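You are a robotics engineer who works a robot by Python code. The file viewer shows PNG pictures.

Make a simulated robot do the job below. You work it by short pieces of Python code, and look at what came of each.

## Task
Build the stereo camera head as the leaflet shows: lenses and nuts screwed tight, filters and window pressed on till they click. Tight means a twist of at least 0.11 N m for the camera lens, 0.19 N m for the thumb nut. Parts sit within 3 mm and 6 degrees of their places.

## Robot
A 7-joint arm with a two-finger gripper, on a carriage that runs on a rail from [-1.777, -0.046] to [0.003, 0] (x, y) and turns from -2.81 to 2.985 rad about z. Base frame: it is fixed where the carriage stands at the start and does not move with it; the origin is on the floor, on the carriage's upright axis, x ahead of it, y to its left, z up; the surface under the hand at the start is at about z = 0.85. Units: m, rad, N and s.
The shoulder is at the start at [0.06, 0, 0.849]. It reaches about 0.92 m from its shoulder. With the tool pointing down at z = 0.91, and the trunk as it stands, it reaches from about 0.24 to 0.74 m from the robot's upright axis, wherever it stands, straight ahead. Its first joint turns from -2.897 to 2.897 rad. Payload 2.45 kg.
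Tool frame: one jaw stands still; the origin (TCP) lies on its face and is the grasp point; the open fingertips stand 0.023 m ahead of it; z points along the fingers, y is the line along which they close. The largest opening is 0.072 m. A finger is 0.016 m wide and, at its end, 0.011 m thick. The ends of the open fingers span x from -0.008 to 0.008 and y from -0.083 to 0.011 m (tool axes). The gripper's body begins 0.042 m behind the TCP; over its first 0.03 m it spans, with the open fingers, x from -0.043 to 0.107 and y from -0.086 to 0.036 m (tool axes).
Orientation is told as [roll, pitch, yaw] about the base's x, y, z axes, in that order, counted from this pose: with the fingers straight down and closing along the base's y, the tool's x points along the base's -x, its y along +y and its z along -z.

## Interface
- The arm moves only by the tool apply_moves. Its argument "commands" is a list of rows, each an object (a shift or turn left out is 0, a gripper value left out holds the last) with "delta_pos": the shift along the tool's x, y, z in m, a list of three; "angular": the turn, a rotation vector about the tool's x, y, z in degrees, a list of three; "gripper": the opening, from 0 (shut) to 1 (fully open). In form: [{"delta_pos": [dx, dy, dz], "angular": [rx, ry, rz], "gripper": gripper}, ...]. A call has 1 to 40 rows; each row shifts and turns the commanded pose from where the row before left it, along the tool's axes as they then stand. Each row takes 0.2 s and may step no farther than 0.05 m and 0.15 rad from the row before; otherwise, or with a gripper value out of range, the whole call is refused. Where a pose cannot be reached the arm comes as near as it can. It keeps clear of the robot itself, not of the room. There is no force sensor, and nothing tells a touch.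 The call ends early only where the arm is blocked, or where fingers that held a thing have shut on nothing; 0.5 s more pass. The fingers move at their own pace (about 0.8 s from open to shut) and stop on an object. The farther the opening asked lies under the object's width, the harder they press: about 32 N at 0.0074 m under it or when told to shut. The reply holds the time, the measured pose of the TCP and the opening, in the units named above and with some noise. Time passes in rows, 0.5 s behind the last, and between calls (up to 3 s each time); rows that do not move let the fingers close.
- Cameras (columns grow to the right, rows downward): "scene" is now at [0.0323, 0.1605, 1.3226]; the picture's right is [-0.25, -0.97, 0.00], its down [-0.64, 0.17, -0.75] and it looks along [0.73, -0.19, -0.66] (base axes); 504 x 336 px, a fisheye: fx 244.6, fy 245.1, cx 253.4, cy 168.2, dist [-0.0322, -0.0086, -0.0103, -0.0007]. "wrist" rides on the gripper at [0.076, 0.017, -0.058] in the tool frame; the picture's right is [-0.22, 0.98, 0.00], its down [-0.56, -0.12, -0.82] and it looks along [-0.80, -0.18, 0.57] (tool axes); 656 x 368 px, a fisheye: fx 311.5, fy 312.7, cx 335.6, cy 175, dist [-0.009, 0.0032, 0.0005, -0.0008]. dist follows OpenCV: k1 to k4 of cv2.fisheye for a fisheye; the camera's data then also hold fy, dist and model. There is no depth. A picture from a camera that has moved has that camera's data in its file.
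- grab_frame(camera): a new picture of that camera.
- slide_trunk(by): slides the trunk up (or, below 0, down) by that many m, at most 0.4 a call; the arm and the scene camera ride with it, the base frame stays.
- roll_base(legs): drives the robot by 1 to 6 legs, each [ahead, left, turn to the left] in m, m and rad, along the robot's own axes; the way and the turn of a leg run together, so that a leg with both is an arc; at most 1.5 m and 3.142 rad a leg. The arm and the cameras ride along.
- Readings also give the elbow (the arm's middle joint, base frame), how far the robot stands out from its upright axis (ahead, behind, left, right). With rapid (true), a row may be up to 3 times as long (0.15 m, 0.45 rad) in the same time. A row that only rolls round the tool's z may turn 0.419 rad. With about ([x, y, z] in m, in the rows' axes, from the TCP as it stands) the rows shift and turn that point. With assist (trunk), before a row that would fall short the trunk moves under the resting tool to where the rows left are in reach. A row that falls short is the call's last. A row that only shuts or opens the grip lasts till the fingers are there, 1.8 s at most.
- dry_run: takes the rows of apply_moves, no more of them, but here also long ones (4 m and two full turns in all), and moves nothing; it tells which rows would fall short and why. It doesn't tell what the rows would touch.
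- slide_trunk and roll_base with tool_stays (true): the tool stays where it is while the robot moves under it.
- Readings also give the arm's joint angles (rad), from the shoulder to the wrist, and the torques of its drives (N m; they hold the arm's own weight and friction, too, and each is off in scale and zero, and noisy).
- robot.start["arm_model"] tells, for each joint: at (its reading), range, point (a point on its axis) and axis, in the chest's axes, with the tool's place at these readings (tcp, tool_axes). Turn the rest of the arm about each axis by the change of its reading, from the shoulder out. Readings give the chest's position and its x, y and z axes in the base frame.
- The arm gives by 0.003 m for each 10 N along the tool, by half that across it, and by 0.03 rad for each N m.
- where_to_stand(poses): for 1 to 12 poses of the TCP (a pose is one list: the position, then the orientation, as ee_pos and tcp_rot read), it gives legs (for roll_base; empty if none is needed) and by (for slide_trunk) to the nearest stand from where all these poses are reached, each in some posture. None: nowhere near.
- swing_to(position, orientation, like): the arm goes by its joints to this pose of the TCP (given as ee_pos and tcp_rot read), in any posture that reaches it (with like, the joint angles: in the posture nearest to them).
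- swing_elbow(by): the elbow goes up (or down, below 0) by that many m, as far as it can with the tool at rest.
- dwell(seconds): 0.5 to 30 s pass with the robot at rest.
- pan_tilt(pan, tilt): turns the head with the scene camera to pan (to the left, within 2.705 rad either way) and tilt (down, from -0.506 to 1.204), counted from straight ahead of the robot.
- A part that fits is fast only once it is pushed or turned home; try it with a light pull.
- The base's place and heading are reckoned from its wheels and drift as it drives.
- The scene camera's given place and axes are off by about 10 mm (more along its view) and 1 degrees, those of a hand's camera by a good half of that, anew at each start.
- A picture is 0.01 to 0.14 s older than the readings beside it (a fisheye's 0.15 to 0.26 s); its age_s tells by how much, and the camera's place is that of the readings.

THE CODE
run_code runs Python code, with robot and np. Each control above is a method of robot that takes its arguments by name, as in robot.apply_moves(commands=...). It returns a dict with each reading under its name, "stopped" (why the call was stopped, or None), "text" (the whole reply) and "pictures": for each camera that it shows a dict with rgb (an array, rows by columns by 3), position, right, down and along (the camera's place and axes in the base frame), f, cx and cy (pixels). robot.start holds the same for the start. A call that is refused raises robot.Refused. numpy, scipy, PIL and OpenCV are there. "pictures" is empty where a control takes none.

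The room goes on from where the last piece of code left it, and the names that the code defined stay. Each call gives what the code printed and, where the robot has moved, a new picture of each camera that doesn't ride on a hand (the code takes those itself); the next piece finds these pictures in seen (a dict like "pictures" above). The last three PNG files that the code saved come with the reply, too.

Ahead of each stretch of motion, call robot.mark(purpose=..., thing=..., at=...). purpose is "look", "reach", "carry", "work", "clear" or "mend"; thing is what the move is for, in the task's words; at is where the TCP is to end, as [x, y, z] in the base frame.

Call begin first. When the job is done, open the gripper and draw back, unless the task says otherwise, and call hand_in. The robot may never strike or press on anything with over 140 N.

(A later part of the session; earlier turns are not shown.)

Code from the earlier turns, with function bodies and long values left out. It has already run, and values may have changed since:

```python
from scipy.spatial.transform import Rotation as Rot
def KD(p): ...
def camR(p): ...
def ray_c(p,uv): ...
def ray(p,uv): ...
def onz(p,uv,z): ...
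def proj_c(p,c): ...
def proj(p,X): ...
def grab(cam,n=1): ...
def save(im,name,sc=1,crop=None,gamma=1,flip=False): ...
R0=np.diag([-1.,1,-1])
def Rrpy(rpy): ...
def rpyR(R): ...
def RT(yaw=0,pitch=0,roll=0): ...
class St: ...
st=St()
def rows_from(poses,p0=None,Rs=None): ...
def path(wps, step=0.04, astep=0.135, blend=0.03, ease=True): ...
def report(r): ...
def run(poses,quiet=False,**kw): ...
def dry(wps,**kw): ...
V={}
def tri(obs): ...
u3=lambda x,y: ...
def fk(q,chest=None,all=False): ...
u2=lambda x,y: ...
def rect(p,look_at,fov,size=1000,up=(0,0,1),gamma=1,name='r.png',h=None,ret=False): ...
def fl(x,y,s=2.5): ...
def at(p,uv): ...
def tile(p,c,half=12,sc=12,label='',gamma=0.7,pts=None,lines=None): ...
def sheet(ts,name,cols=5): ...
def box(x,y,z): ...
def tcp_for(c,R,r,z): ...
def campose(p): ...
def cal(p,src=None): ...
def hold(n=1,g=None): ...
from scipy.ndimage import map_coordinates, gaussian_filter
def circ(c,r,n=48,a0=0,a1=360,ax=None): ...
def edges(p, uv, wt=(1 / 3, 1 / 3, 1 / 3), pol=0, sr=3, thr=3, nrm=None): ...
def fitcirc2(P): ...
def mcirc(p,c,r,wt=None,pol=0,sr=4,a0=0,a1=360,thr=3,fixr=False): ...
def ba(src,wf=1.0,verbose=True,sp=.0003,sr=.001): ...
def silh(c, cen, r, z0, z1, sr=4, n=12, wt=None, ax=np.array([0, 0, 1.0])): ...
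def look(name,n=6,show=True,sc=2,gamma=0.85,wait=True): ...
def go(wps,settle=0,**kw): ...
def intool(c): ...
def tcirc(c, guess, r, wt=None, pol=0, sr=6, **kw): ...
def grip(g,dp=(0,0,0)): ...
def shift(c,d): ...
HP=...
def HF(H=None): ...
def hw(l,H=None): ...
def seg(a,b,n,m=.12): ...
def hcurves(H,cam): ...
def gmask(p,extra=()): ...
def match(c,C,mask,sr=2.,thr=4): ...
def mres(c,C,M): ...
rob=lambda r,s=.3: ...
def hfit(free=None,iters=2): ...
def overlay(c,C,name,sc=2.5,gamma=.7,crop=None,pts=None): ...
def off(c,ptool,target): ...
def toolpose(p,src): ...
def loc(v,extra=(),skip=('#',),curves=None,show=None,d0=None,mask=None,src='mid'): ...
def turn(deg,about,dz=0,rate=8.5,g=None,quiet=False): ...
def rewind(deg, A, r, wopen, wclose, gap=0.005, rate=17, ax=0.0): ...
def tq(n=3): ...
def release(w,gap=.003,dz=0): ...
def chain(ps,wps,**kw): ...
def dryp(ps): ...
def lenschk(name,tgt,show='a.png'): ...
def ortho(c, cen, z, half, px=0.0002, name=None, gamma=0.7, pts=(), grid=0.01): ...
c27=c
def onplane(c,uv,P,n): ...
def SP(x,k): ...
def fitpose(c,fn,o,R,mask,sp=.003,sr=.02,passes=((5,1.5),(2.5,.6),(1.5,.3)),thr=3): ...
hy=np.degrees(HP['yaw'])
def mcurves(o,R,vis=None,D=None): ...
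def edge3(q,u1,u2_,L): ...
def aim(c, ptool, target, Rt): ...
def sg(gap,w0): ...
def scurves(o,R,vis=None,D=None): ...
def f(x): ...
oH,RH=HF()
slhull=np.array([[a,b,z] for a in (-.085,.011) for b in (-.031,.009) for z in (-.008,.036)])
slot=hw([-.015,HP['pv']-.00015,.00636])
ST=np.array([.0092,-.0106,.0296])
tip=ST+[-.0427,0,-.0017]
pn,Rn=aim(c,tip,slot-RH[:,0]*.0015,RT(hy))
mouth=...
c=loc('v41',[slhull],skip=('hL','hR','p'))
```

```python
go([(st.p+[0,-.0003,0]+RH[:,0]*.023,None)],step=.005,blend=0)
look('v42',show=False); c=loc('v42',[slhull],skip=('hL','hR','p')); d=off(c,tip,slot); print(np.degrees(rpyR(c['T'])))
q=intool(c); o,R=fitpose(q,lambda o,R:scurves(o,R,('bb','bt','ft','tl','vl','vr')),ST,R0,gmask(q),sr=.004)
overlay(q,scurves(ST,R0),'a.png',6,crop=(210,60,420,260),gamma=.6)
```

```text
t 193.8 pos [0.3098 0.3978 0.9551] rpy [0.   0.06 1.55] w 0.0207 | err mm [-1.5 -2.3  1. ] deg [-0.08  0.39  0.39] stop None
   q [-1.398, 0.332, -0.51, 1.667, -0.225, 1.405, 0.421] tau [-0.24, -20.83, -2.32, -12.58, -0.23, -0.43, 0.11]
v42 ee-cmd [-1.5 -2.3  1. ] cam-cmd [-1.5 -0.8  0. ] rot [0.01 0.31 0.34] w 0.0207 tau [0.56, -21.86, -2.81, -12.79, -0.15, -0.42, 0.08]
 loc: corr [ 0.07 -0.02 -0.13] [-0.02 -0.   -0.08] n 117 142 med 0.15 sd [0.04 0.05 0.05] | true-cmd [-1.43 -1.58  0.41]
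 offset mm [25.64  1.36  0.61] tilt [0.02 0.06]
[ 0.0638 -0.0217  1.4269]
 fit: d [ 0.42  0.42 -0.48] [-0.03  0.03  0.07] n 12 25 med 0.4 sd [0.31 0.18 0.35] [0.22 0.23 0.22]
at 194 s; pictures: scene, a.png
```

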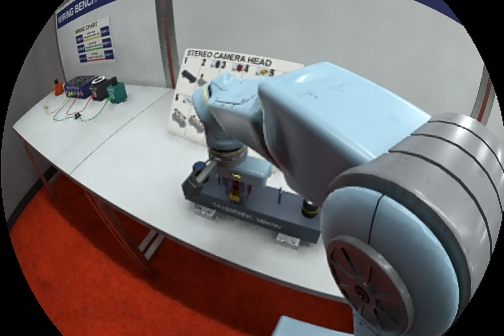

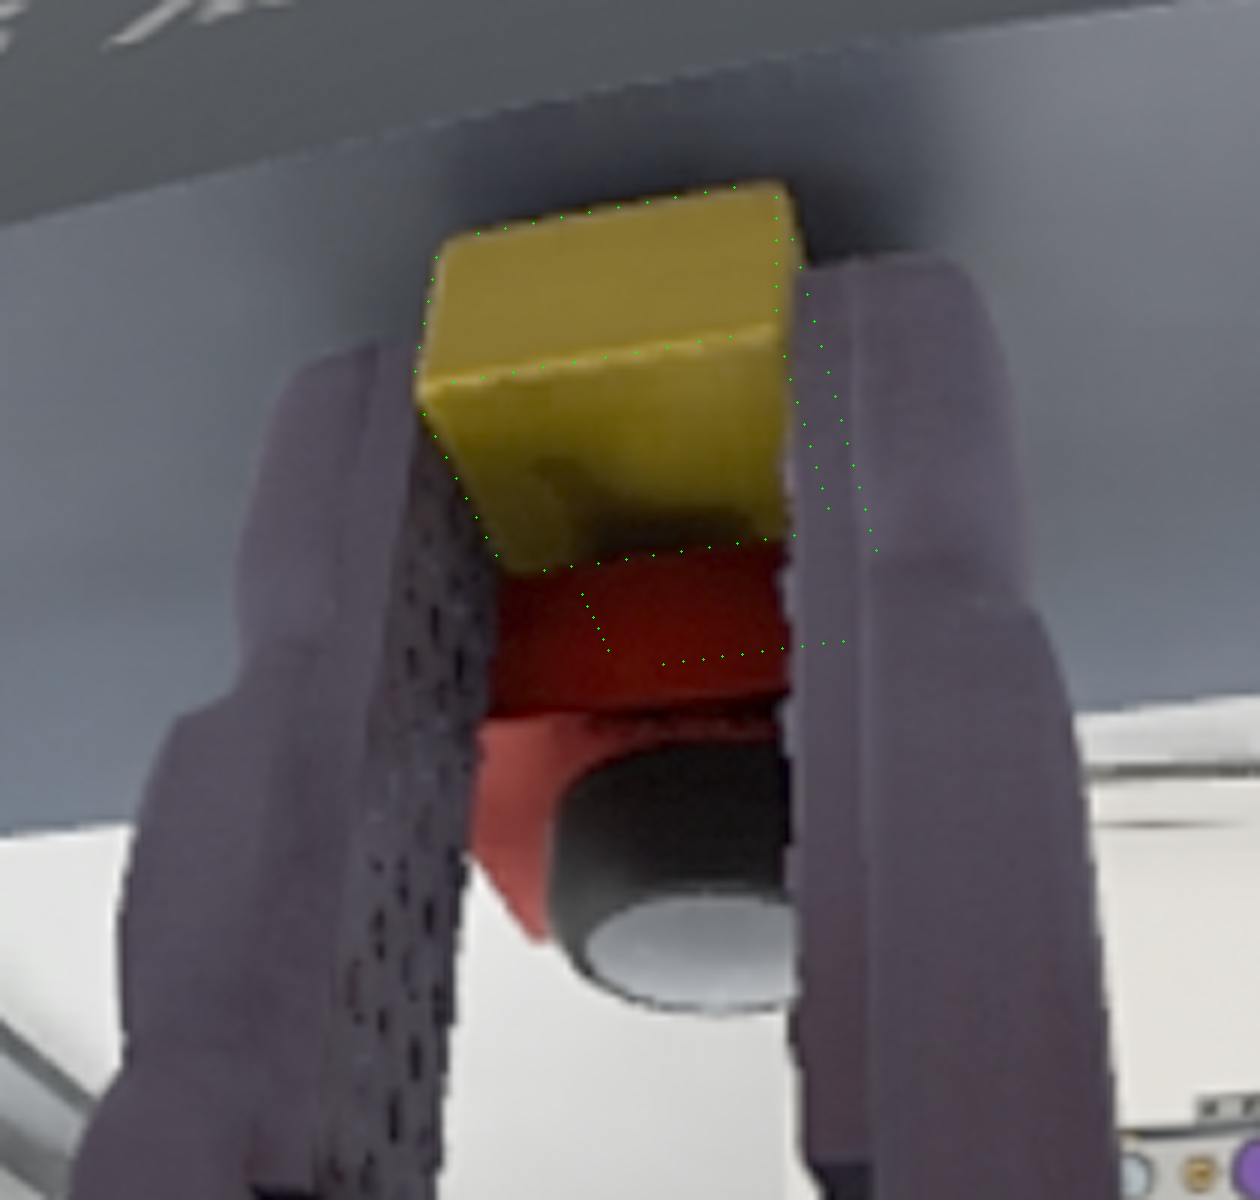

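```python
go([(st.p+[0,-.0003,0]+RH[:,0]*.0016,None)])
look('v43',show=False); c=loc('v43',[slhull],skip=('hL','hR','p')); d=off(c,tip,slot); print(np.degrees(rpyR(c['T'])))
overlay(c,mouth,'a.png',6,crop=(210,60,420,260),gamma=.6)
```

```text
t 194.6 pos [0.3098 0.3978 0.9551] rpy [0.   0.06 1.55] w 0.0207 | err mm [-3.1 -2.1  1. ] deg [-0.08  0.39  0.39] stop None
   q [-1.396, 0.332, -0.51, 1.667, -0.227, 1.405, 0.419] tau [2.04, -21.08, -3.45, -13.36, -0.55, -0.74, 0.1]
v43 ee-cmd [-3.  -2.1  1. ] cam-cmd [-3.4 -0.5  0.8] rot [-0.09  0.46  0.32] w 0.0207 tau [2.03, -21.75, -3.63, -13.12, -0.62, -0.7, 0.09]
 loc: corr [ 0.4   0.01 -0.48] [ 0.08 -0.   -0.06] n 115 143 med 0.16 sd [0.04 0.05 0.05] | true-cmd [-2.82 -1.27  0.44]
 offset mm [25.77  1.4   0.55] tilt [-0.13  0.07]
[0.0707 0.1323 1.4178]
at 195 s; pictures: scene, a.png
```

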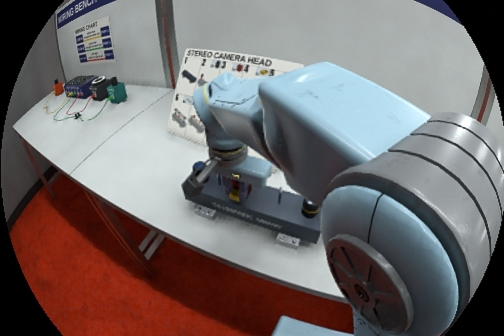

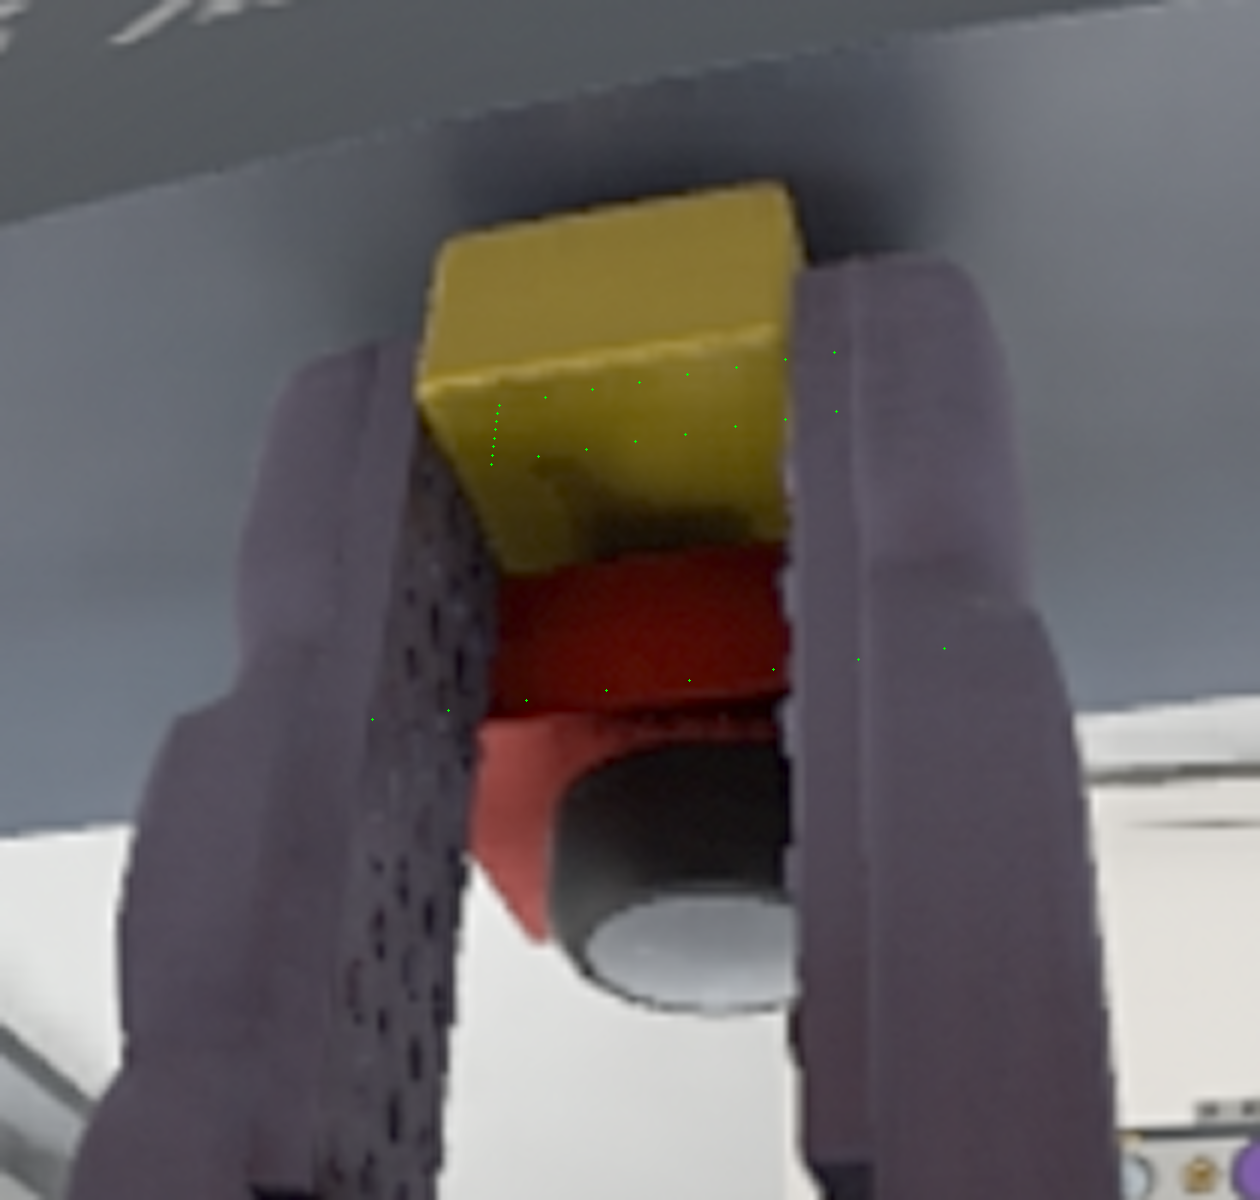

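```python
for r0 in (.006,.003): print(mcirc(c27,[.3852,-.029,.888],r0,sr=3)[:2])
st.p=st.p+[-.001,-.0015,0]   # bring my book-keeping of the commanded pose in line with the measurements
S1p=np.array([.3852,-.029]); Rg=RT(0)
b=st.p-RH[:,0]*.0016
ps=[(b,st.R,None),(b+st.R[:,1]*.001,st.R,.028/.072),(b+st.R[:,1]*.003,st.R,None)]; p1=ps[-1][0]
ps=chain(ps,[(p1+[-.006,0,.06],None),(tcp_for(S1p,Rg,.011,1.01)+[-.02,.12,0],Rg),(tcp_for(S1p,Rg,.011,.93),Rg)],step=.047,blend=.035,astep=.145)
dryp(ps)
robot.mark(purpose='clear',thing='yellow slide',at=list(p1+[0,0,.06])); run(ps[:3])
robot.mark(purpose='reach',thing='spacer',at=list(tcp_for(S1p,Rg,.006,.897))); run(ps[3:])
c=look('v44')
```

```text
(array([ 0.3853, -0.029 ,  0.888 ]), np.float64(0.00670677274365923))
(array([ 0.3846, -0.0288,  0.888 ]), np.float64(0.003216664183650568))
16 every row is in reach
t 196.0 pos [0.3098 0.4012 0.9557] rpy [ 0.4  -0.34  1.38] w 0.0276 | err mm [-0.5 -0.1  1.6] deg [ 0.33 -0.01  0.22] stop None
   q [-1.4, 0.333, -0.508, 1.662, -0.227, 1.401, 0.428] tau [0.04, -21.45, -2.07, -11.51, -0.15, -0.02, 0.06]
t 199.1 pos [ 0.3862 -0.0162  0.9297] rpy [0.06 0.34 0.46] w 0.0276 | err mm [ 1.   1.8 -0.3] deg [0.06 0.34 0.46] stop None
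   q [-1.004, -0.014, -1.044, 2.157, -0.332, 1.169, -0.36] tau [-1.05, -4.84, 0.55, -10.88, -0.17, -0.01, 0.11]
v44 ee-cmd [ 1.1  1.6 -0.1] cam-cmd [ 1.7  2.8 -0.6] rot [-0.    0.32  0.42] w 0.0276 tau [-0.64, -5.59, 0.35, -11.42, -0.1, 0.1, 0.15]
at 200 s; pictures: scene, v44.png
```

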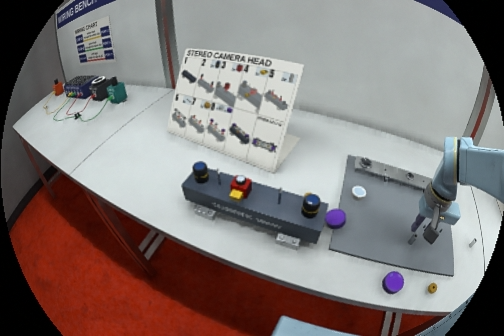

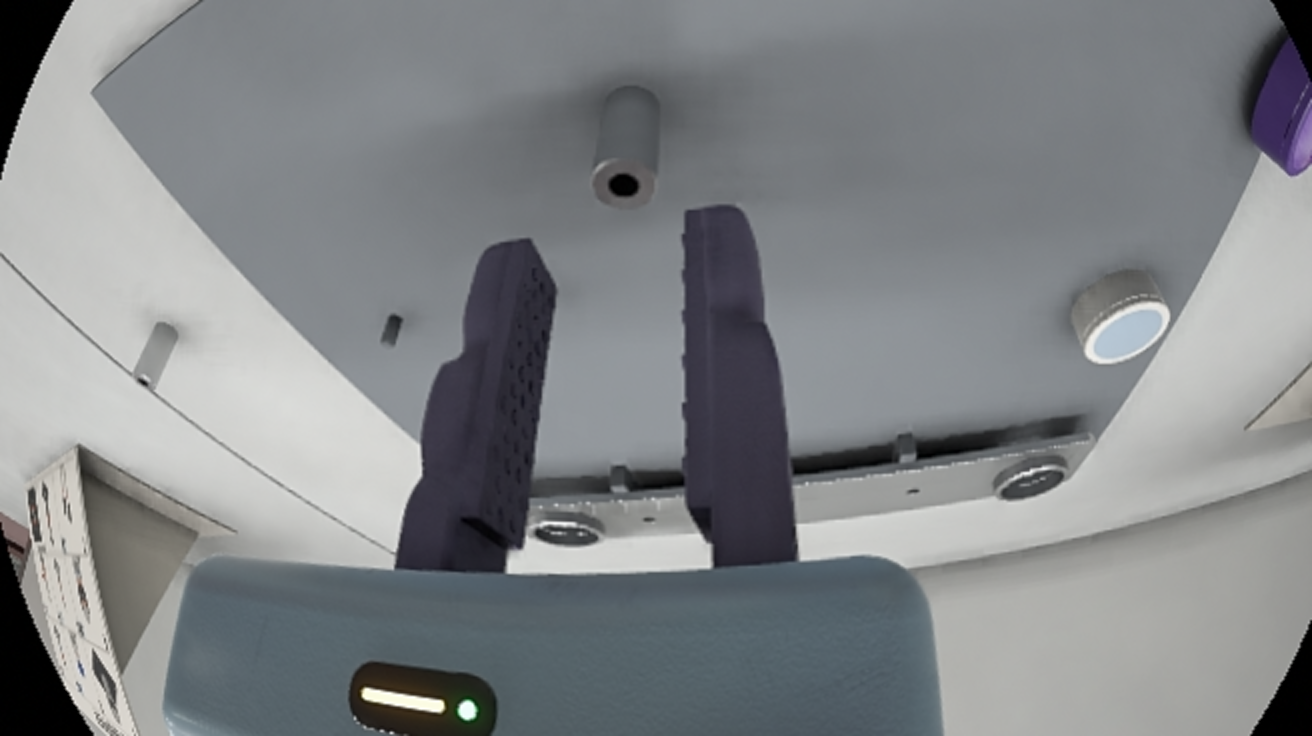

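```python
st.R=Rot.from_rotvec(np.radians([0,.25,.33])).as_matrix()@st.R
c=cal('v44','mid'); g=onz(c,u2(624,185),.888); cc,rr,E,e=mcirc(c,g,.0032,sr=2); print(cc,rr,(cc-c['e'])@c['T'],mcirc(c,g,.0067,sr=2)[:2])
o,E=silh(c,cc,.0067,-.027,-.002,sr=2); print((o[0]*1e3).round(1),(o[1]*1e3).round(1))
pn,Rn=aim(c,[0,-.0092,.008],cc,RT(0))
go([(pn,Rn)],step=.02)
look('v45',show=False); q=intool(V['v45'])
def findhole(q,guess,r,win=14):
    u=proj(q,guess)[0].round().astype(int); g=gaussian_filter(q['rgb'].mean(2),3)[u[1]-win:u[1]+win+1,u[0]-win:u[0]+win+1]
    k=np.unravel_index(g.argmin(),g.shape); return onz(q,(u[0]-win+k[1],u[1]-win+k[0]),guess[2])
g=findhole(q,np.array([0,-.0092,.008]),.0032); t,r_,E,e=mcirc(q,g,.0032,sr=3); print(t,r_,e); t2,r2,E2,e=mcirc(q,t,.0067,sr=2); print(t2,r2,e)
overlay(q,[circ(t+[0,0,.03],.0067)],'a.png',6,crop=(230,50,400,220),pts=np.r_[E,E2])
```

```text
[ 0.3857 -0.0291  0.888 ] 0.0032182618451167123 [ 0.0007 -0.0133  0.0417] (array([ 0.386 , -0.0291,  0.888 ]), np.float64(0.006590896652690245))
[7.1 7.1 7.1 7.2 7.2 7.3 7.3 7.3 7.1 7.  7.1 6.4] [-5.9 -7.2 -7.1 -6.8 -7.1 -7.1 -6.9 -6.9 -6.3 -6.1]
t 200.8 pos [ 0.3863 -0.0204  0.8955] rpy [ 0.11 -0.29 -0.06] w 0.0276 | err mm [ 2.   1.7 -0.8] deg [ 0.11 -0.21  0.03] stop None
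   q [-0.951, 0.066, -1.059, 2.227, -0.197, 1.03, -0.429] tau [-0.95, -7.65, -0.63, -10.53, -0.17, 0.04, 0.1]
v45 ee-cmd [ 1.7  1.9 -0.7] cam-cmd [ 1.9  2.3 -0.6] rot [ 0.13 -0.14 -0.01] w 0.0276 tau [-0.18, -7.34, -0.3, -10.75, -0.09, 0.11, 0.11]
[ 0.0008 -0.0085  0.008 ] 0.0032330522869413714 0.05130479118659938
[ 0.0008 -0.0085  0.008 ] 0.006597472852544352 0.11499563141019291
at 201 s; pictures: scene, a.png
```

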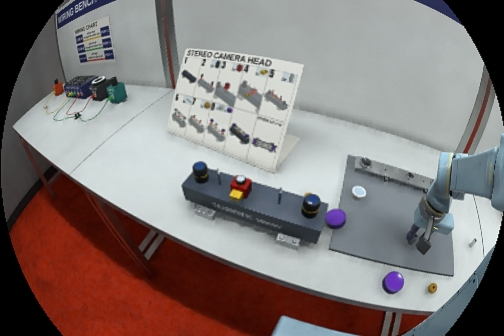

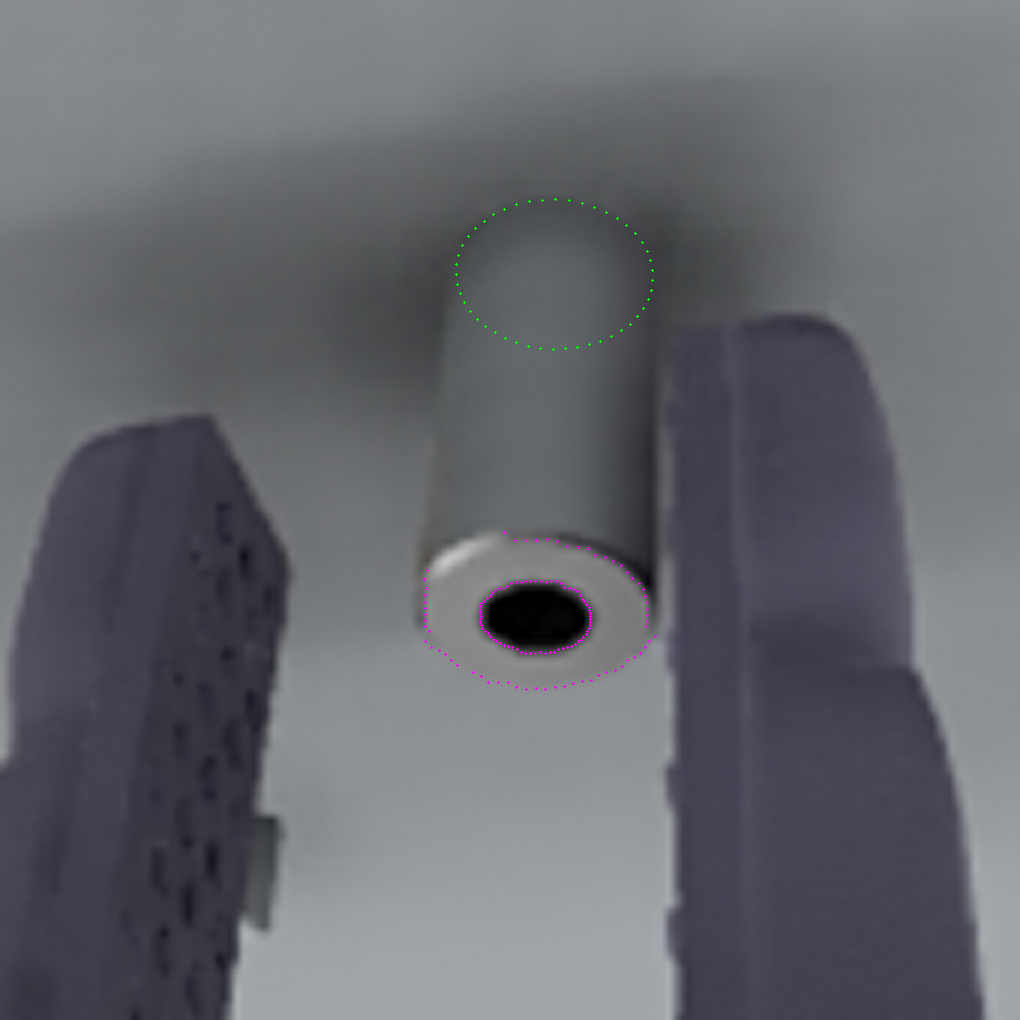

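```python
grip(0.0,(.0007,-.0014,0))
SLp=hw([0,HP['s1'],.047]); SRp=hw([0,HP['s2'],.047]); R1=RT(hy)
SPT=np.array([0,-.0067,.038]); tg=SLp-R1@SPT
wps=[(st.p+[0,0,.07],None),(tg+[.01,-.22,.022],R1),(tg+[0,0,.022],R1),(tg+[0,0,.008],R1)]
dry(wps,step=.047)
robot.mark(purpose='carry',thing='spacer',at=list(tg-[0,0,.047]))
go(wps,step=.047,blend=.035)
look('v46',show=False)
sphull=np.r_[circ([0,-.0067,.04],.009),circ([0,-.0067,.006],.009)]
c=loc('v46',[sphull],skip=('hL','hR','p'),show='b.png'); q=intool(c)
t,r_,E,e=mcirc(q,findhole(q,np.array([0,-.0067,.008]),.0032,8),.0032,sr=3); print(t,r_,e)
o,E2=silh(q,t,.007,.017,.029,sr=2); print((o[0]*1e3).round(1),(o[1]*1e3).round(1))
b,r_,E3,e=mcirc(q,t+[0,0,.0297],.007,sr=3,a0=-60,a1=90,fixr=True); print(b,e)
overlay(q,[circ(t+[0,0,.03],.007),(circ(SLp,.0027,20)-c['e'])@c['T']],'a.png',7,crop=(250,30,390,180),pts=np.r_[E,E2,E3]); d=off(c,b,SLp)
```

```text
t 202.1 pos [ 0.3847 -0.0219  0.8954] rpy [ 0.11 -0.29 -0.06] w 0.0119 | err mm [ 1.1  1.6 -0.9] deg [ 0.11 -0.21  0.03] stop None
   q [-0.949, 0.063, -1.059, 2.229, -0.201, 1.03, -0.431] tau [-0.6, -6.96, -0.56, -10.58, -0.05, 0.09, 0.08]
14 every row is in reach
t 205.4 pos [0.3348 0.4483 1.0124] rpy [ 0.11 -0.23  1.26] w 0.0119 | err mm [ 3.1  0.6 -0.2] deg [ 0.12 -0.23 -0.04] stop None
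   q [-1.347, 0.452, -0.515, 1.302, -0.312, 1.73, 0.297] tau [-1.16, -27.25, -2.5, -11.44, 0.02, 0.05, 0.18]
v46 ee-cmd [2.6 0.3 0.1] cam-cmd [2.5 1.2 1.7] rot [ 0.09 -0.16 -0.06] w 0.0119 tau [-0.17, -26.26, -2.89, -11.74, -0.05, 0.16, 0.05]
 loc: corr [-0.19  0.46  0.07] [ 0. -0.  0.] n 106 128 med 0.19 sd [0.12 0.07 0.1 ] | true-cmd [2.36 1.23 0.96]
[ 0.     -0.0062  0.008 ] 0.003247486182114781 0.0693486548404476
[7.  7.1 7.1 7.1 7.1 6.9 6.9 6.9 7.  7.  7.1 7.2] [-6.6 -6.8 -6.7 -6.8 -6.8 -6.7]
[ 0.0002 -0.0062  0.0377] 0.06344140110637643
 offset mm [2.23 1.77 9.25] tilt [0.16 0.09]
at 206 s; pictures: scene, b.png, a.png
```

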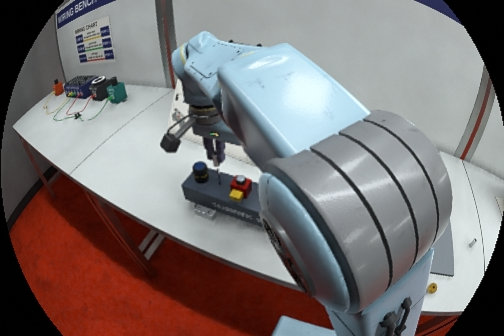

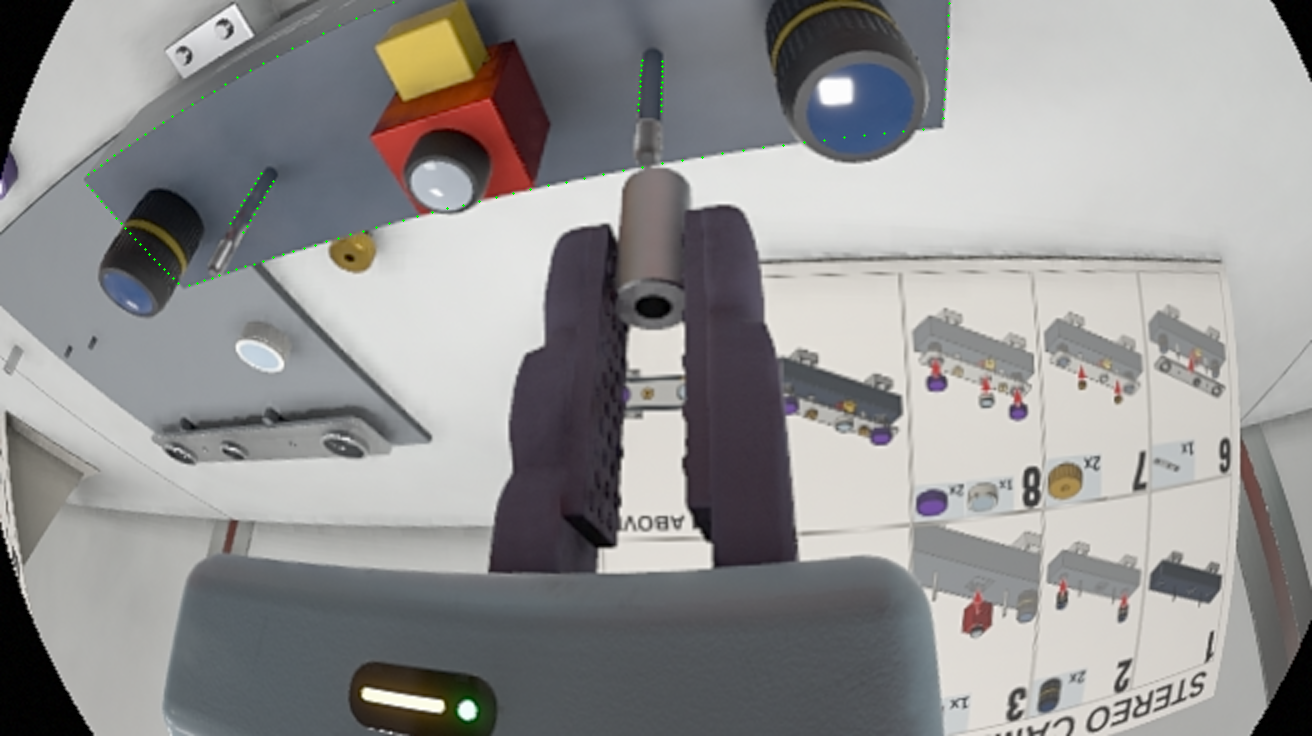

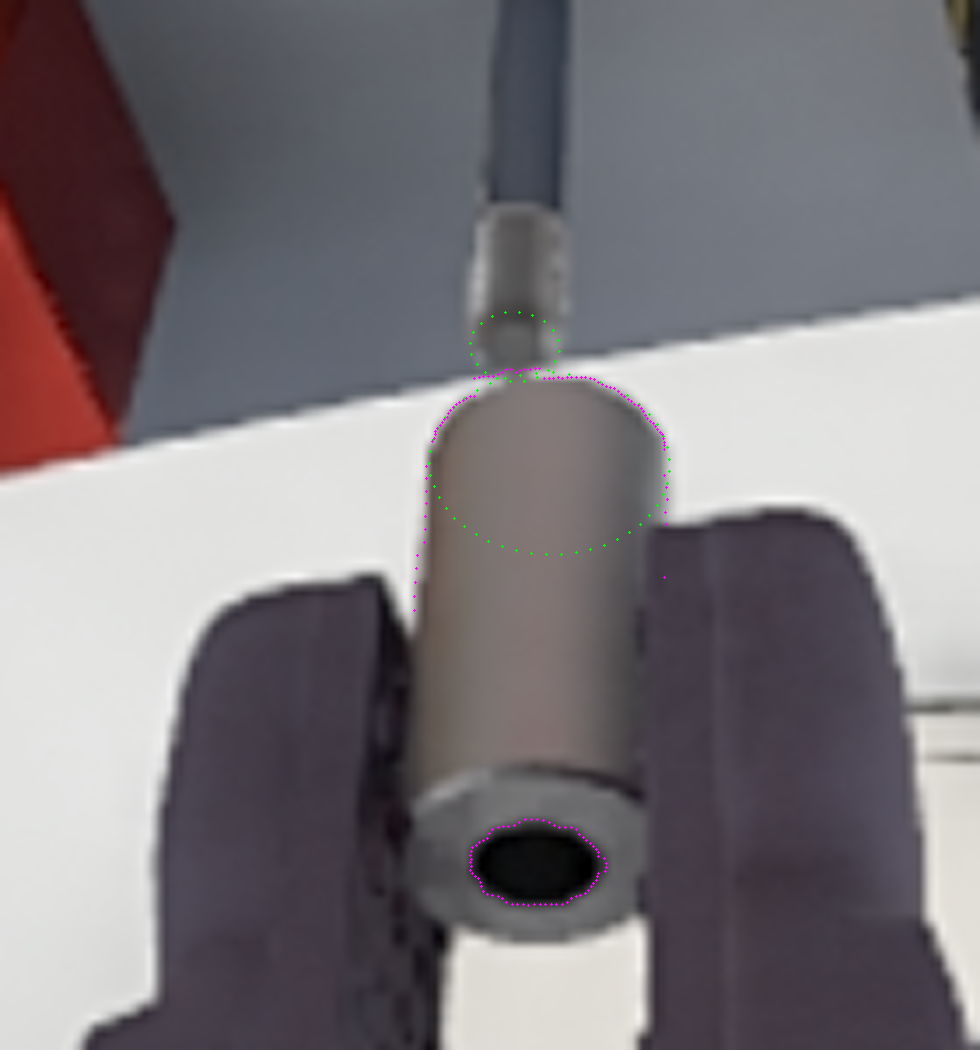

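```python
SPT=np.array([0.0,-.0062,.038])
def chk(name,pt,tgt,hull,skip=('hL','hR','p'),show=None,curves=None):
    look(name,show=False); c=loc(name,hull,skip=skip,show=show,curves=curves); st.d=off(c,pt,tgt); return c
d=off(c,SPT,SLp)
go([(st.p-d*[.85,.85,1]+[0,0,.0015],None)],step=.006)
c=chk('v47',SPT,SLp,[sphull]); overlay(c,[circ(SLp,.003,20)],'a.png',7,crop=(250,30,390,180))
```

```text
offset mm [2.45 1.79 8.95] tilt [0.16 0.09]
t 206.8 pos [0.3323 0.4456 1.0046] rpy [ 0.11 -0.23  1.26] w 0.0119 | err mm [ 2.7 -0.6 -0.6] deg [ 0.12 -0.23 -0.04] stop None
   q [-1.356, 0.445, -0.515, 1.34, -0.297, 1.689, 0.314] tau [-0.32, -27.03, -2.32, -11.44, -0.04, 0.09, 0.05]
v47 ee-cmd [ 2.7 -0.7 -0.3] cam-cmd [2.9 0.6 0.4] rot [ 0.09 -0.17 -0.08] w 0.0119 tau [-0.19, -26.26, -2.59, -12.05, -0.05, 0.12, 0.09]
 loc: corr [-0.14  0.34  0.26] [0.01 0.02 0.04] n 94 123 med 0.19 sd [0.11 0.06 0.09] | true-cmd [2.65 0.3  0.31]
 offset mm [ 0.64 -0.66  0.84] tilt [0.15 0.1 ]
at 207 s; pictures: scene, a.png
```

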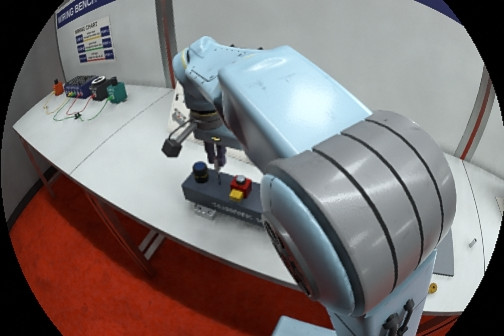

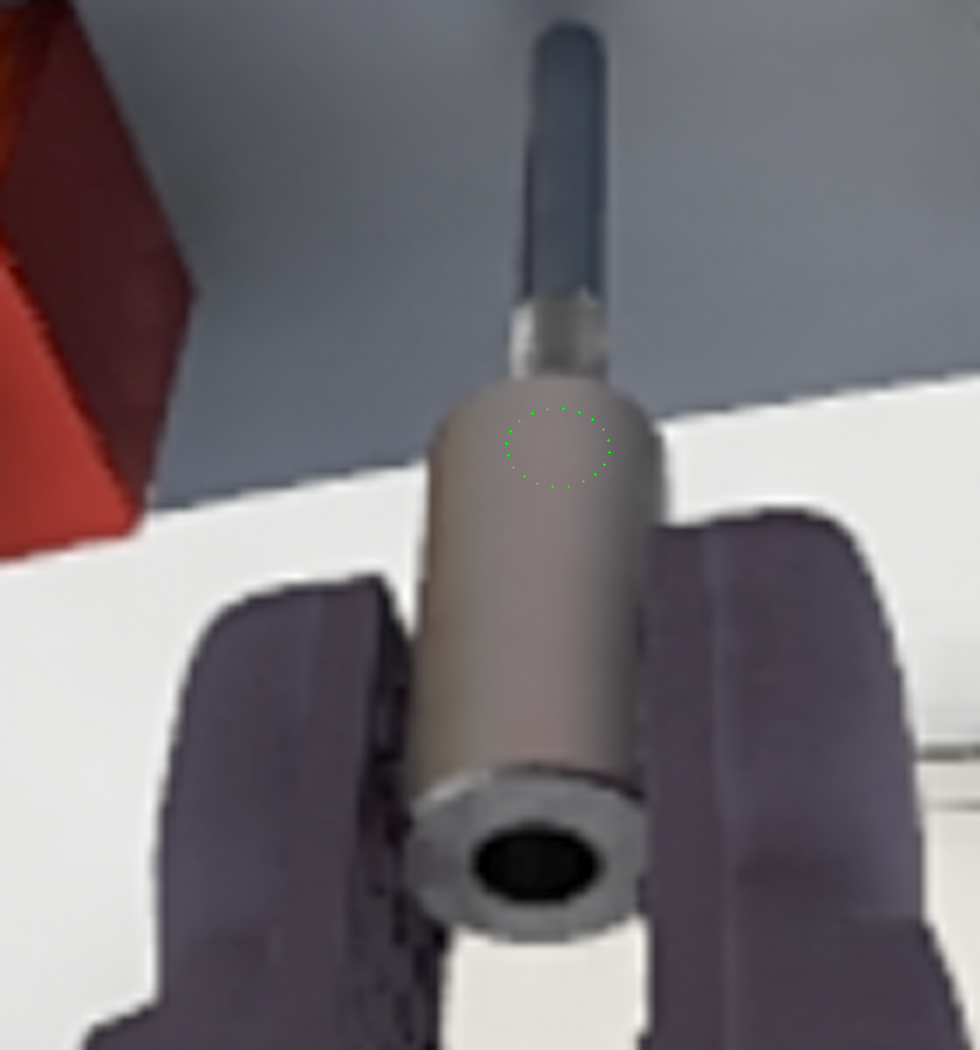

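```python
p0=st.p-st.d*[.85,.85,0]
go([(p0,None),(p0+[0,0,-.005],None)],step=.002,blend=0,ease=False)
c=chk('v48',SPT,SLp,[sphull]); overlay(c,[circ(SLp,.003,20)],'a.png',7,crop=(250,30,390,180))
```

```text
t 208.1 pos [0.3313 0.4462 1.0018] rpy [ 0.06 -0.34  1.15] w 0.0119 | err mm [ 2.3 -0.5  1.6] deg [ 0.06 -0.34 -0.16] stop None
   q [-1.36, 0.445, -0.515, 1.354, -0.29, 1.667, 0.326] tau [-0.47, -25.33, -1.08, -11.31, 0.27, 0.39, 0.02]
v48 ee-cmd [ 2.3 -0.5  1.5] cam-cmd [1.  0.6 0.5] rot [ 0.1  -0.3  -0.09] w 0.0119 tau [-1.73, -25.87, -1.75, -11.18, 0.21, 0.45, 0.1]
 loc: corr [ 0.79  0.29 -0.59] [-0.02 -0.01  0.01] n 99 123 med 0.2 sd [0.11 0.07 0.09] | true-cmd [2.43 0.35 0.42]
 offset mm [-0.02 -0.06 -4.03] tilt [0.31 0.07]
at 209 s; pictures: scene, a.png
```

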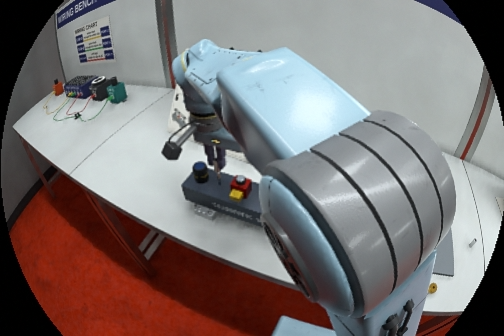

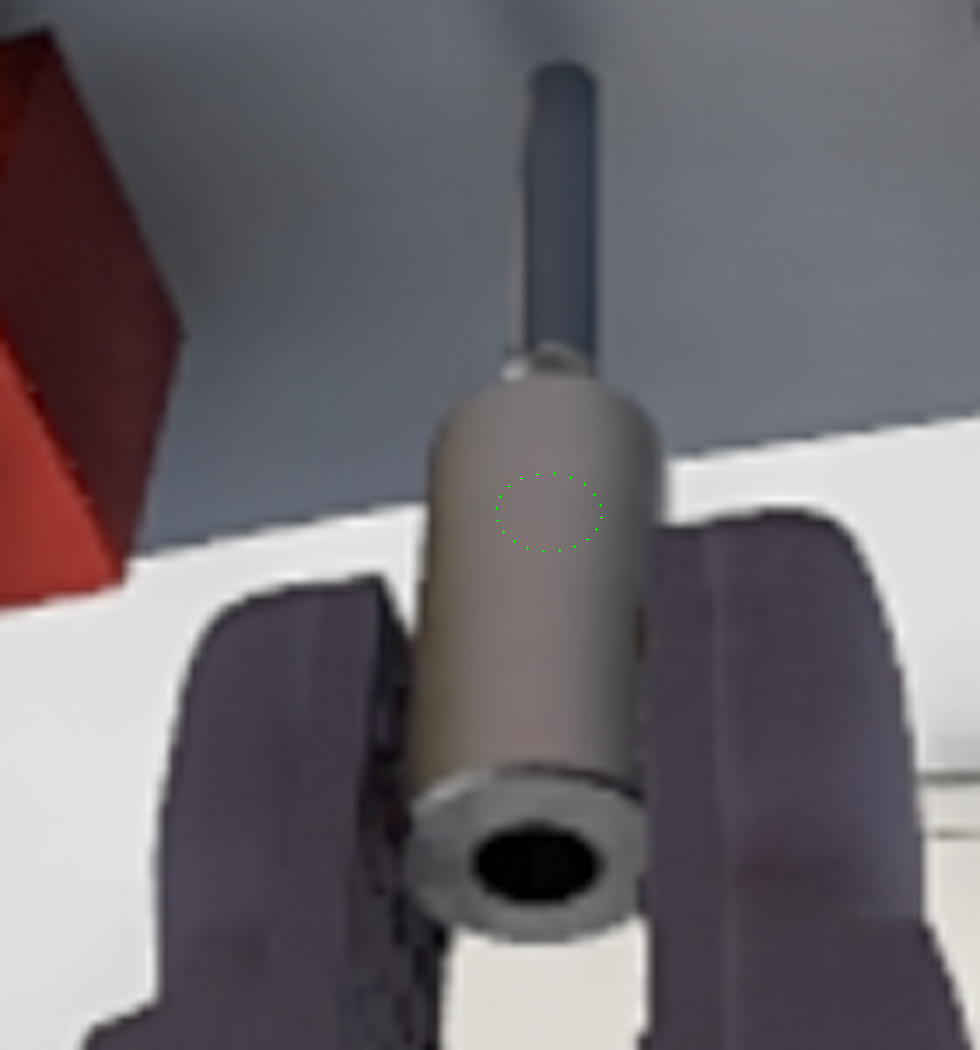

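```python
go([(st.p+[0,0,-.044],None)],step=.01)
c=chk('v49',SPT,SLp,[sphull],show='a.png')
```

```text
t 210.1 pos [0.3308 0.4466 0.9584] rpy [ 0.17 -0.29  1.2 ] w 0.0119 | err mm [ 1.8 -0.1  2.2] deg [ 0.18 -0.28 -0.1 ] stop None
   q [-1.381, 0.466, -0.534, 1.464, -0.199, 1.511, 0.361] tau [-0.98, -23.96, -2.51, -10.21, -0.09, 0.38, 0.06]
v49 ee-cmd [ 1.8 -0.1  2.2] cam-cmd [ 2.9 -0.   0.8] rot [ 0.12 -0.22 -0.09] w 0.0119 tau [-0.65, -24.38, -2.47, -9.75, -0.01, 0.23, 0.09]
 loc: corr [ 0.24 -0.19 -0.27] [-0. -0. -0.] n 87 120 med 0.21 sd [0.06 0.11 0.1 ] | true-cmd [ 2.55 -0.26  1.26]
 offset mm [  0.05  -0.65 -47.21] tilt [0.22 0.12]
at 211 s; pictures: scene, a.png
```

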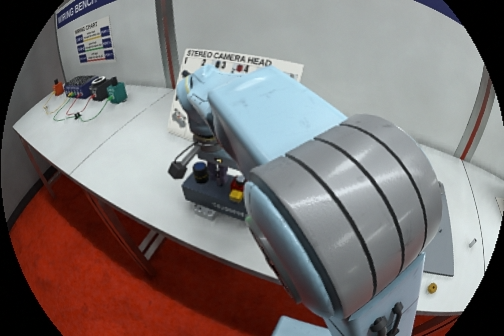

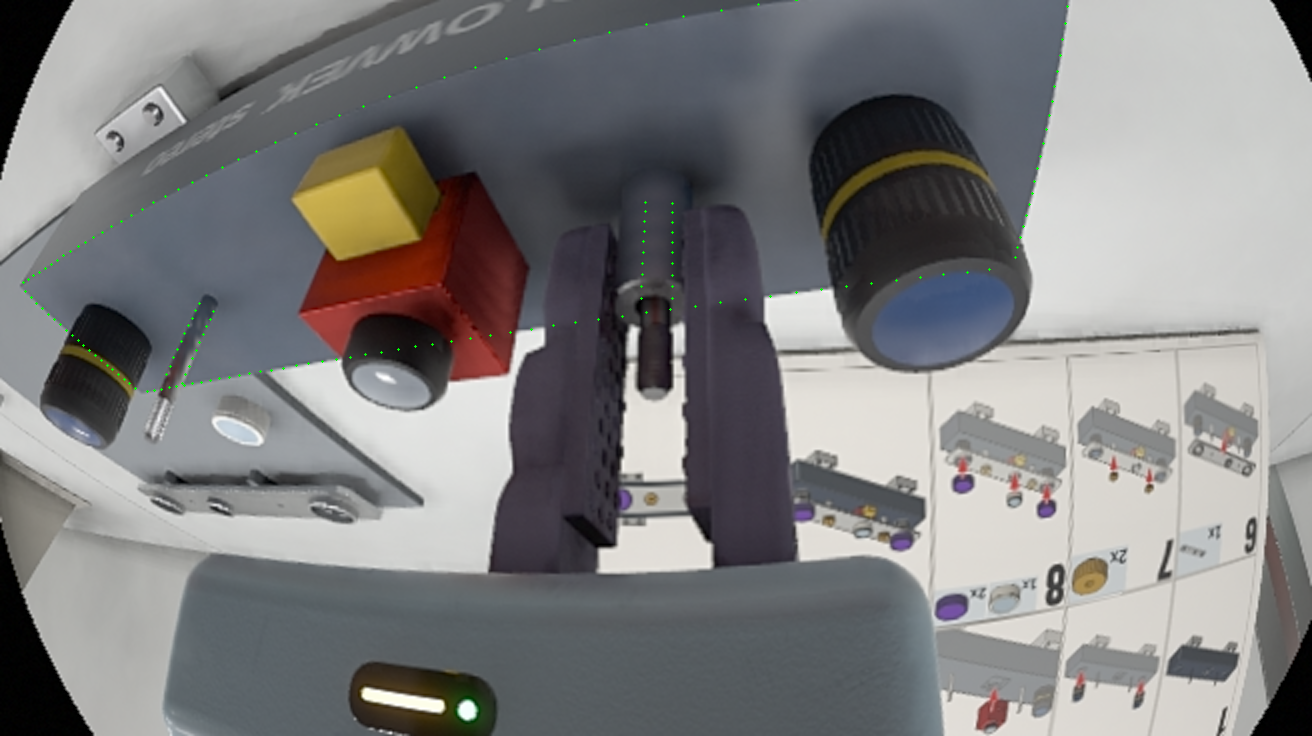

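```python
st.p=st.p+[.002,.0005,0]; st.R=Rot.from_rotvec(np.radians([.1,-.17,-.05])).as_matrix()@st.R
S2p=np.array([.432,-.2765]); Rg=RT(0)
ps=release(.021,.0028,.001); p1=ps[-1][0]
ps=chain(ps,[(p1+[0,0,.062],None),(tcp_for(S2p,Rg,.011,1.015)+[-.03,.25,0],Rg,.027/.072),(tcp_for(S2p,Rg,.011,.922),Rg)],step=.048,blend=.025,astep=.145)
dryp(ps)
robot.mark(purpose='clear',thing='spacer',at=list(p1+[0,0,.06])); run(ps[:2])
robot.mark(purpose='reach',thing='spacer',at=list(tcp_for(S2p,Rg,.007,.888))); run(ps[2:])
look('v50'); c=cal('v50','mid')
g=findhole(c,np.r_[S2p,.88],.0032,8); cc,rr,E,e=mcirc(c,g,.0032,sr=2); print(cc,rr,e,(cc-c['e'])@c['T'])
```

```text
21 every row is in reach
t 211.3 pos [0.3297 0.4493 0.958 ] rpy [ 0.17 -0.29  1.2 ] w 0.0207 | err mm [-1.3 -0.7  0.8] deg [ 0.08 -0.11 -0.05] stop None
   q [-1.381, 0.473, -0.532, 1.454, -0.201, 1.518, 0.363] tau [-0.33, -26.34, -2.48, -11.45, 0.03, 0.06, 0.15]
t 215.4 pos [ 0.4308 -0.2673  0.922 ] rpy [ 0.17 -0.17 -0.06] w 0.0269 | err mm [-1.2 -1.8  0. ] deg [ 0.17 -0.17 -0.06] stop None
   q [-0.115, 0.457, -1.014, 1.78, 0.045, 1.353, -1.415] tau [-0.68, -21.12, -5.45, -10.52, -0.07, -0.11, 0.19]
v50 ee-cmd [-1.3 -1.5  0.2] cam-cmd [-0.5 -0.1 -0.9] rot [ 0.08 -0.1  -0.14] w 0.0269 tau [-0.77, -20.88, -5.0, -10.63, -0.07, -0.06, 0.15]
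[ 0.4323 -0.2755  0.88  ] 0.0032141564950593214 0.05778356842324039 [-0.0011 -0.0093  0.0417]
at 216 s; pictures: scene, v50.png
```

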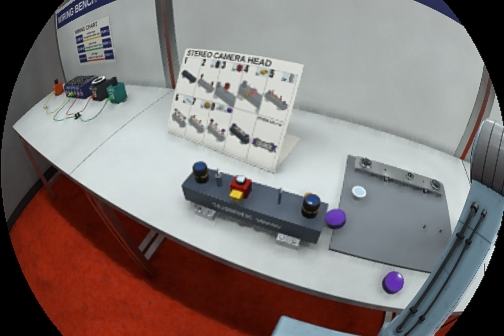

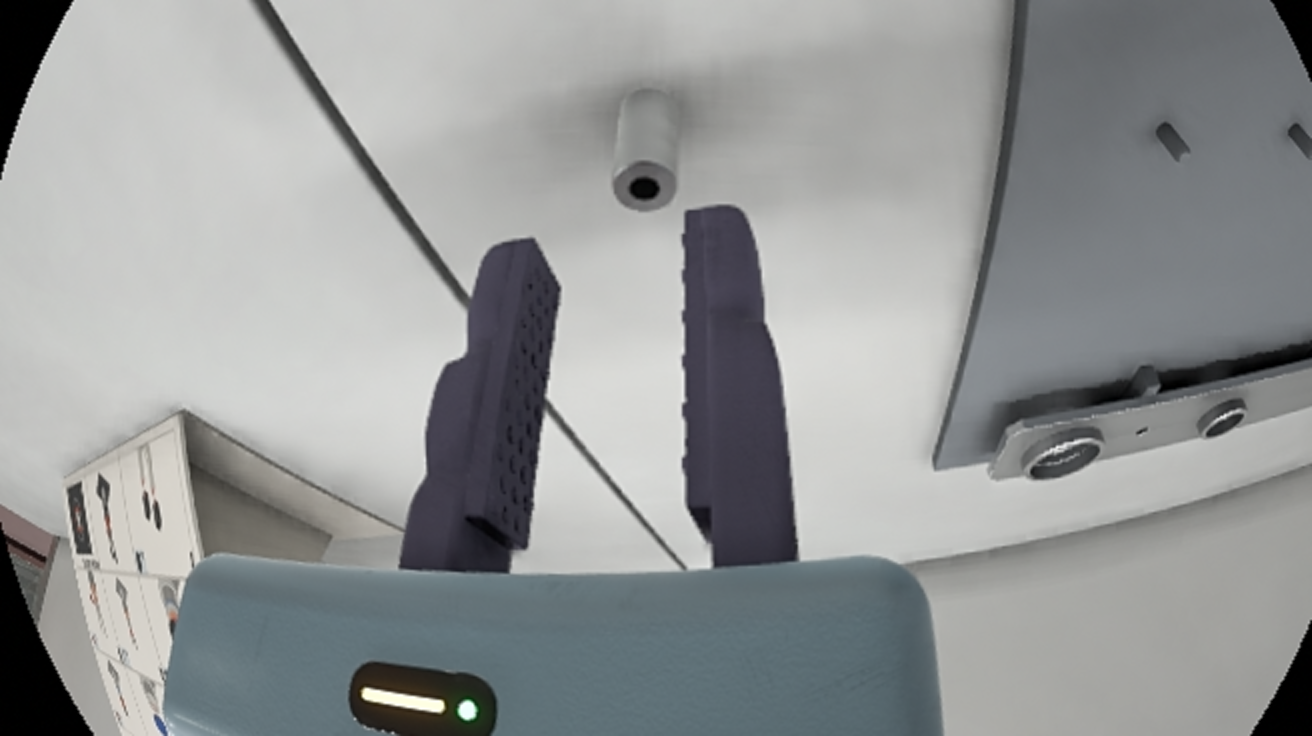

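```python
pn,Rn=aim(c,[0,-.0095,.008],cc,RT(0))
go([(pn,Rn)],step=.02)
look('v51',show=False); q=intool(V['v51'])
g=findhole(q,np.array([0,-.0095,.008]),.0032,10); t,r_,E,e=mcirc(q,g,.0032,sr=3); print(t,r_,e)
assert abs(t[0])<.0025 and abs(t[1]+.0095)<.002 and e<.15 and abs(r_-.00323)<.0002
grip(0.0,(t[0]*.8,t[1]+.0071,0))
tg=SRp-R1@SPT
wps=[(st.p+[0,0,.07],None),(tg+[.02,-.2,.02],R1),(tg+[0,0,.02],R1),(tg+[0,0,.004],R1)]
robot.mark(purpose='carry',thing='spacer',at=list(tg-[0,0,.047]))
go(wps,step=.048,blend=.035)
c=chk('v52',SPT,SRp,[sphull],skip=('hL','hR','p','s1'),show='b.png'); q=intool(c)
t,r_,E,e=mcirc(q,findhole(q,np.array([0,-.0062,.008]),.0032,8),.0032,sr=3); print(t,r_,e)
b,r_,E3,e=mcirc(q,t+[0,0,.0297],.007,sr=3,a0=-60,a1=90,fixr=True); print(b,e)
overlay(q,[circ(t+[0,0,.03],.007),(circ(SRp,.0027,20)-c['e'])@c['T']],'a.png',7,crop=(250,30,390,180),pts=np.r_[E,E3])
```

```text
t 217.2 pos [ 0.4322 -0.2646  0.8872] rpy [ 0.11 -0.17 -0.17] w 0.0269 | err mm [-1.   0.6 -1.1] deg [ 0.19 -0.27 -0.31] stop None
   q [-0.112, 0.499, -1.007, 1.841, 0.133, 1.258, -1.429] tau [-0.63, -21.89, -5.41, -10.04, 0.01, -0.15, 0.14]
v51 ee-cmd [-0.9  0.6 -1.3] cam-cmd [-1.1  2.3 -0.4] rot [ 0.11 -0.21 -0.27] w 0.0269 tau [-0.52, -21.63, -5.5, -10.79, -0.07, -0.03, 0.11]
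[-0.0005 -0.0111  0.008 ] 0.003236552339425333 0.06024790431495282
t 218.5 pos [ 0.4321 -0.2691  0.8898] rpy [-0.17  0.34 -0.17] w 0.0126 | err mm [-1.5  0.1  1.5] deg [-0.09  0.24 -0.31] stop None
   q [-0.101, 0.508, -1.005, 1.827, 0.124, 1.269, -1.433] tau [-0.51, -21.52, -5.06, -10.02, -0.02, -0.01, 0.17]
t 222.2 pos [0.333  0.3084 1.0084] rpy [0.23 0.23 1.15] w 0.0126 | err mm [-1.8 -0.7 -0.2] deg [ 0.22  0.23 -0.16] stop None
   q [-1.176, 0.138, -0.379, 1.733, -0.386, 1.522, 0.319] tau [0.24, -17.21, -0.25, -11.7, 0.02, 0.09, 0.11]
v52 ee-cmd [-1.8 -0.9 -0.2] cam-cmd [-1.3 -0.4 -0.9] rot [ 0.14  0.25 -0.1 ] w 0.0126 tau [-0.12, -17.24, -0.46, -11.91, -0.05, 0.13, 0.08]
 loc: corr [-0.49 -0.23  0.85] [ 0.06 -0.03 -0.05] n 65 79 med 0.12 sd [0.14 0.07 0.14] | true-cmd [-2.07 -0.89  0.3 ]
 offset mm [-2.23 -0.75  4.28] tilt [-0.22  0.21]
[ 0.0016 -0.0059  0.008 ] 0.003178131092591517 0.08482892605059916
[ 0.0009 -0.0062  0.0377] 0.11587256318038464
at 223 s; pictures: scene, b.png, a.png
```

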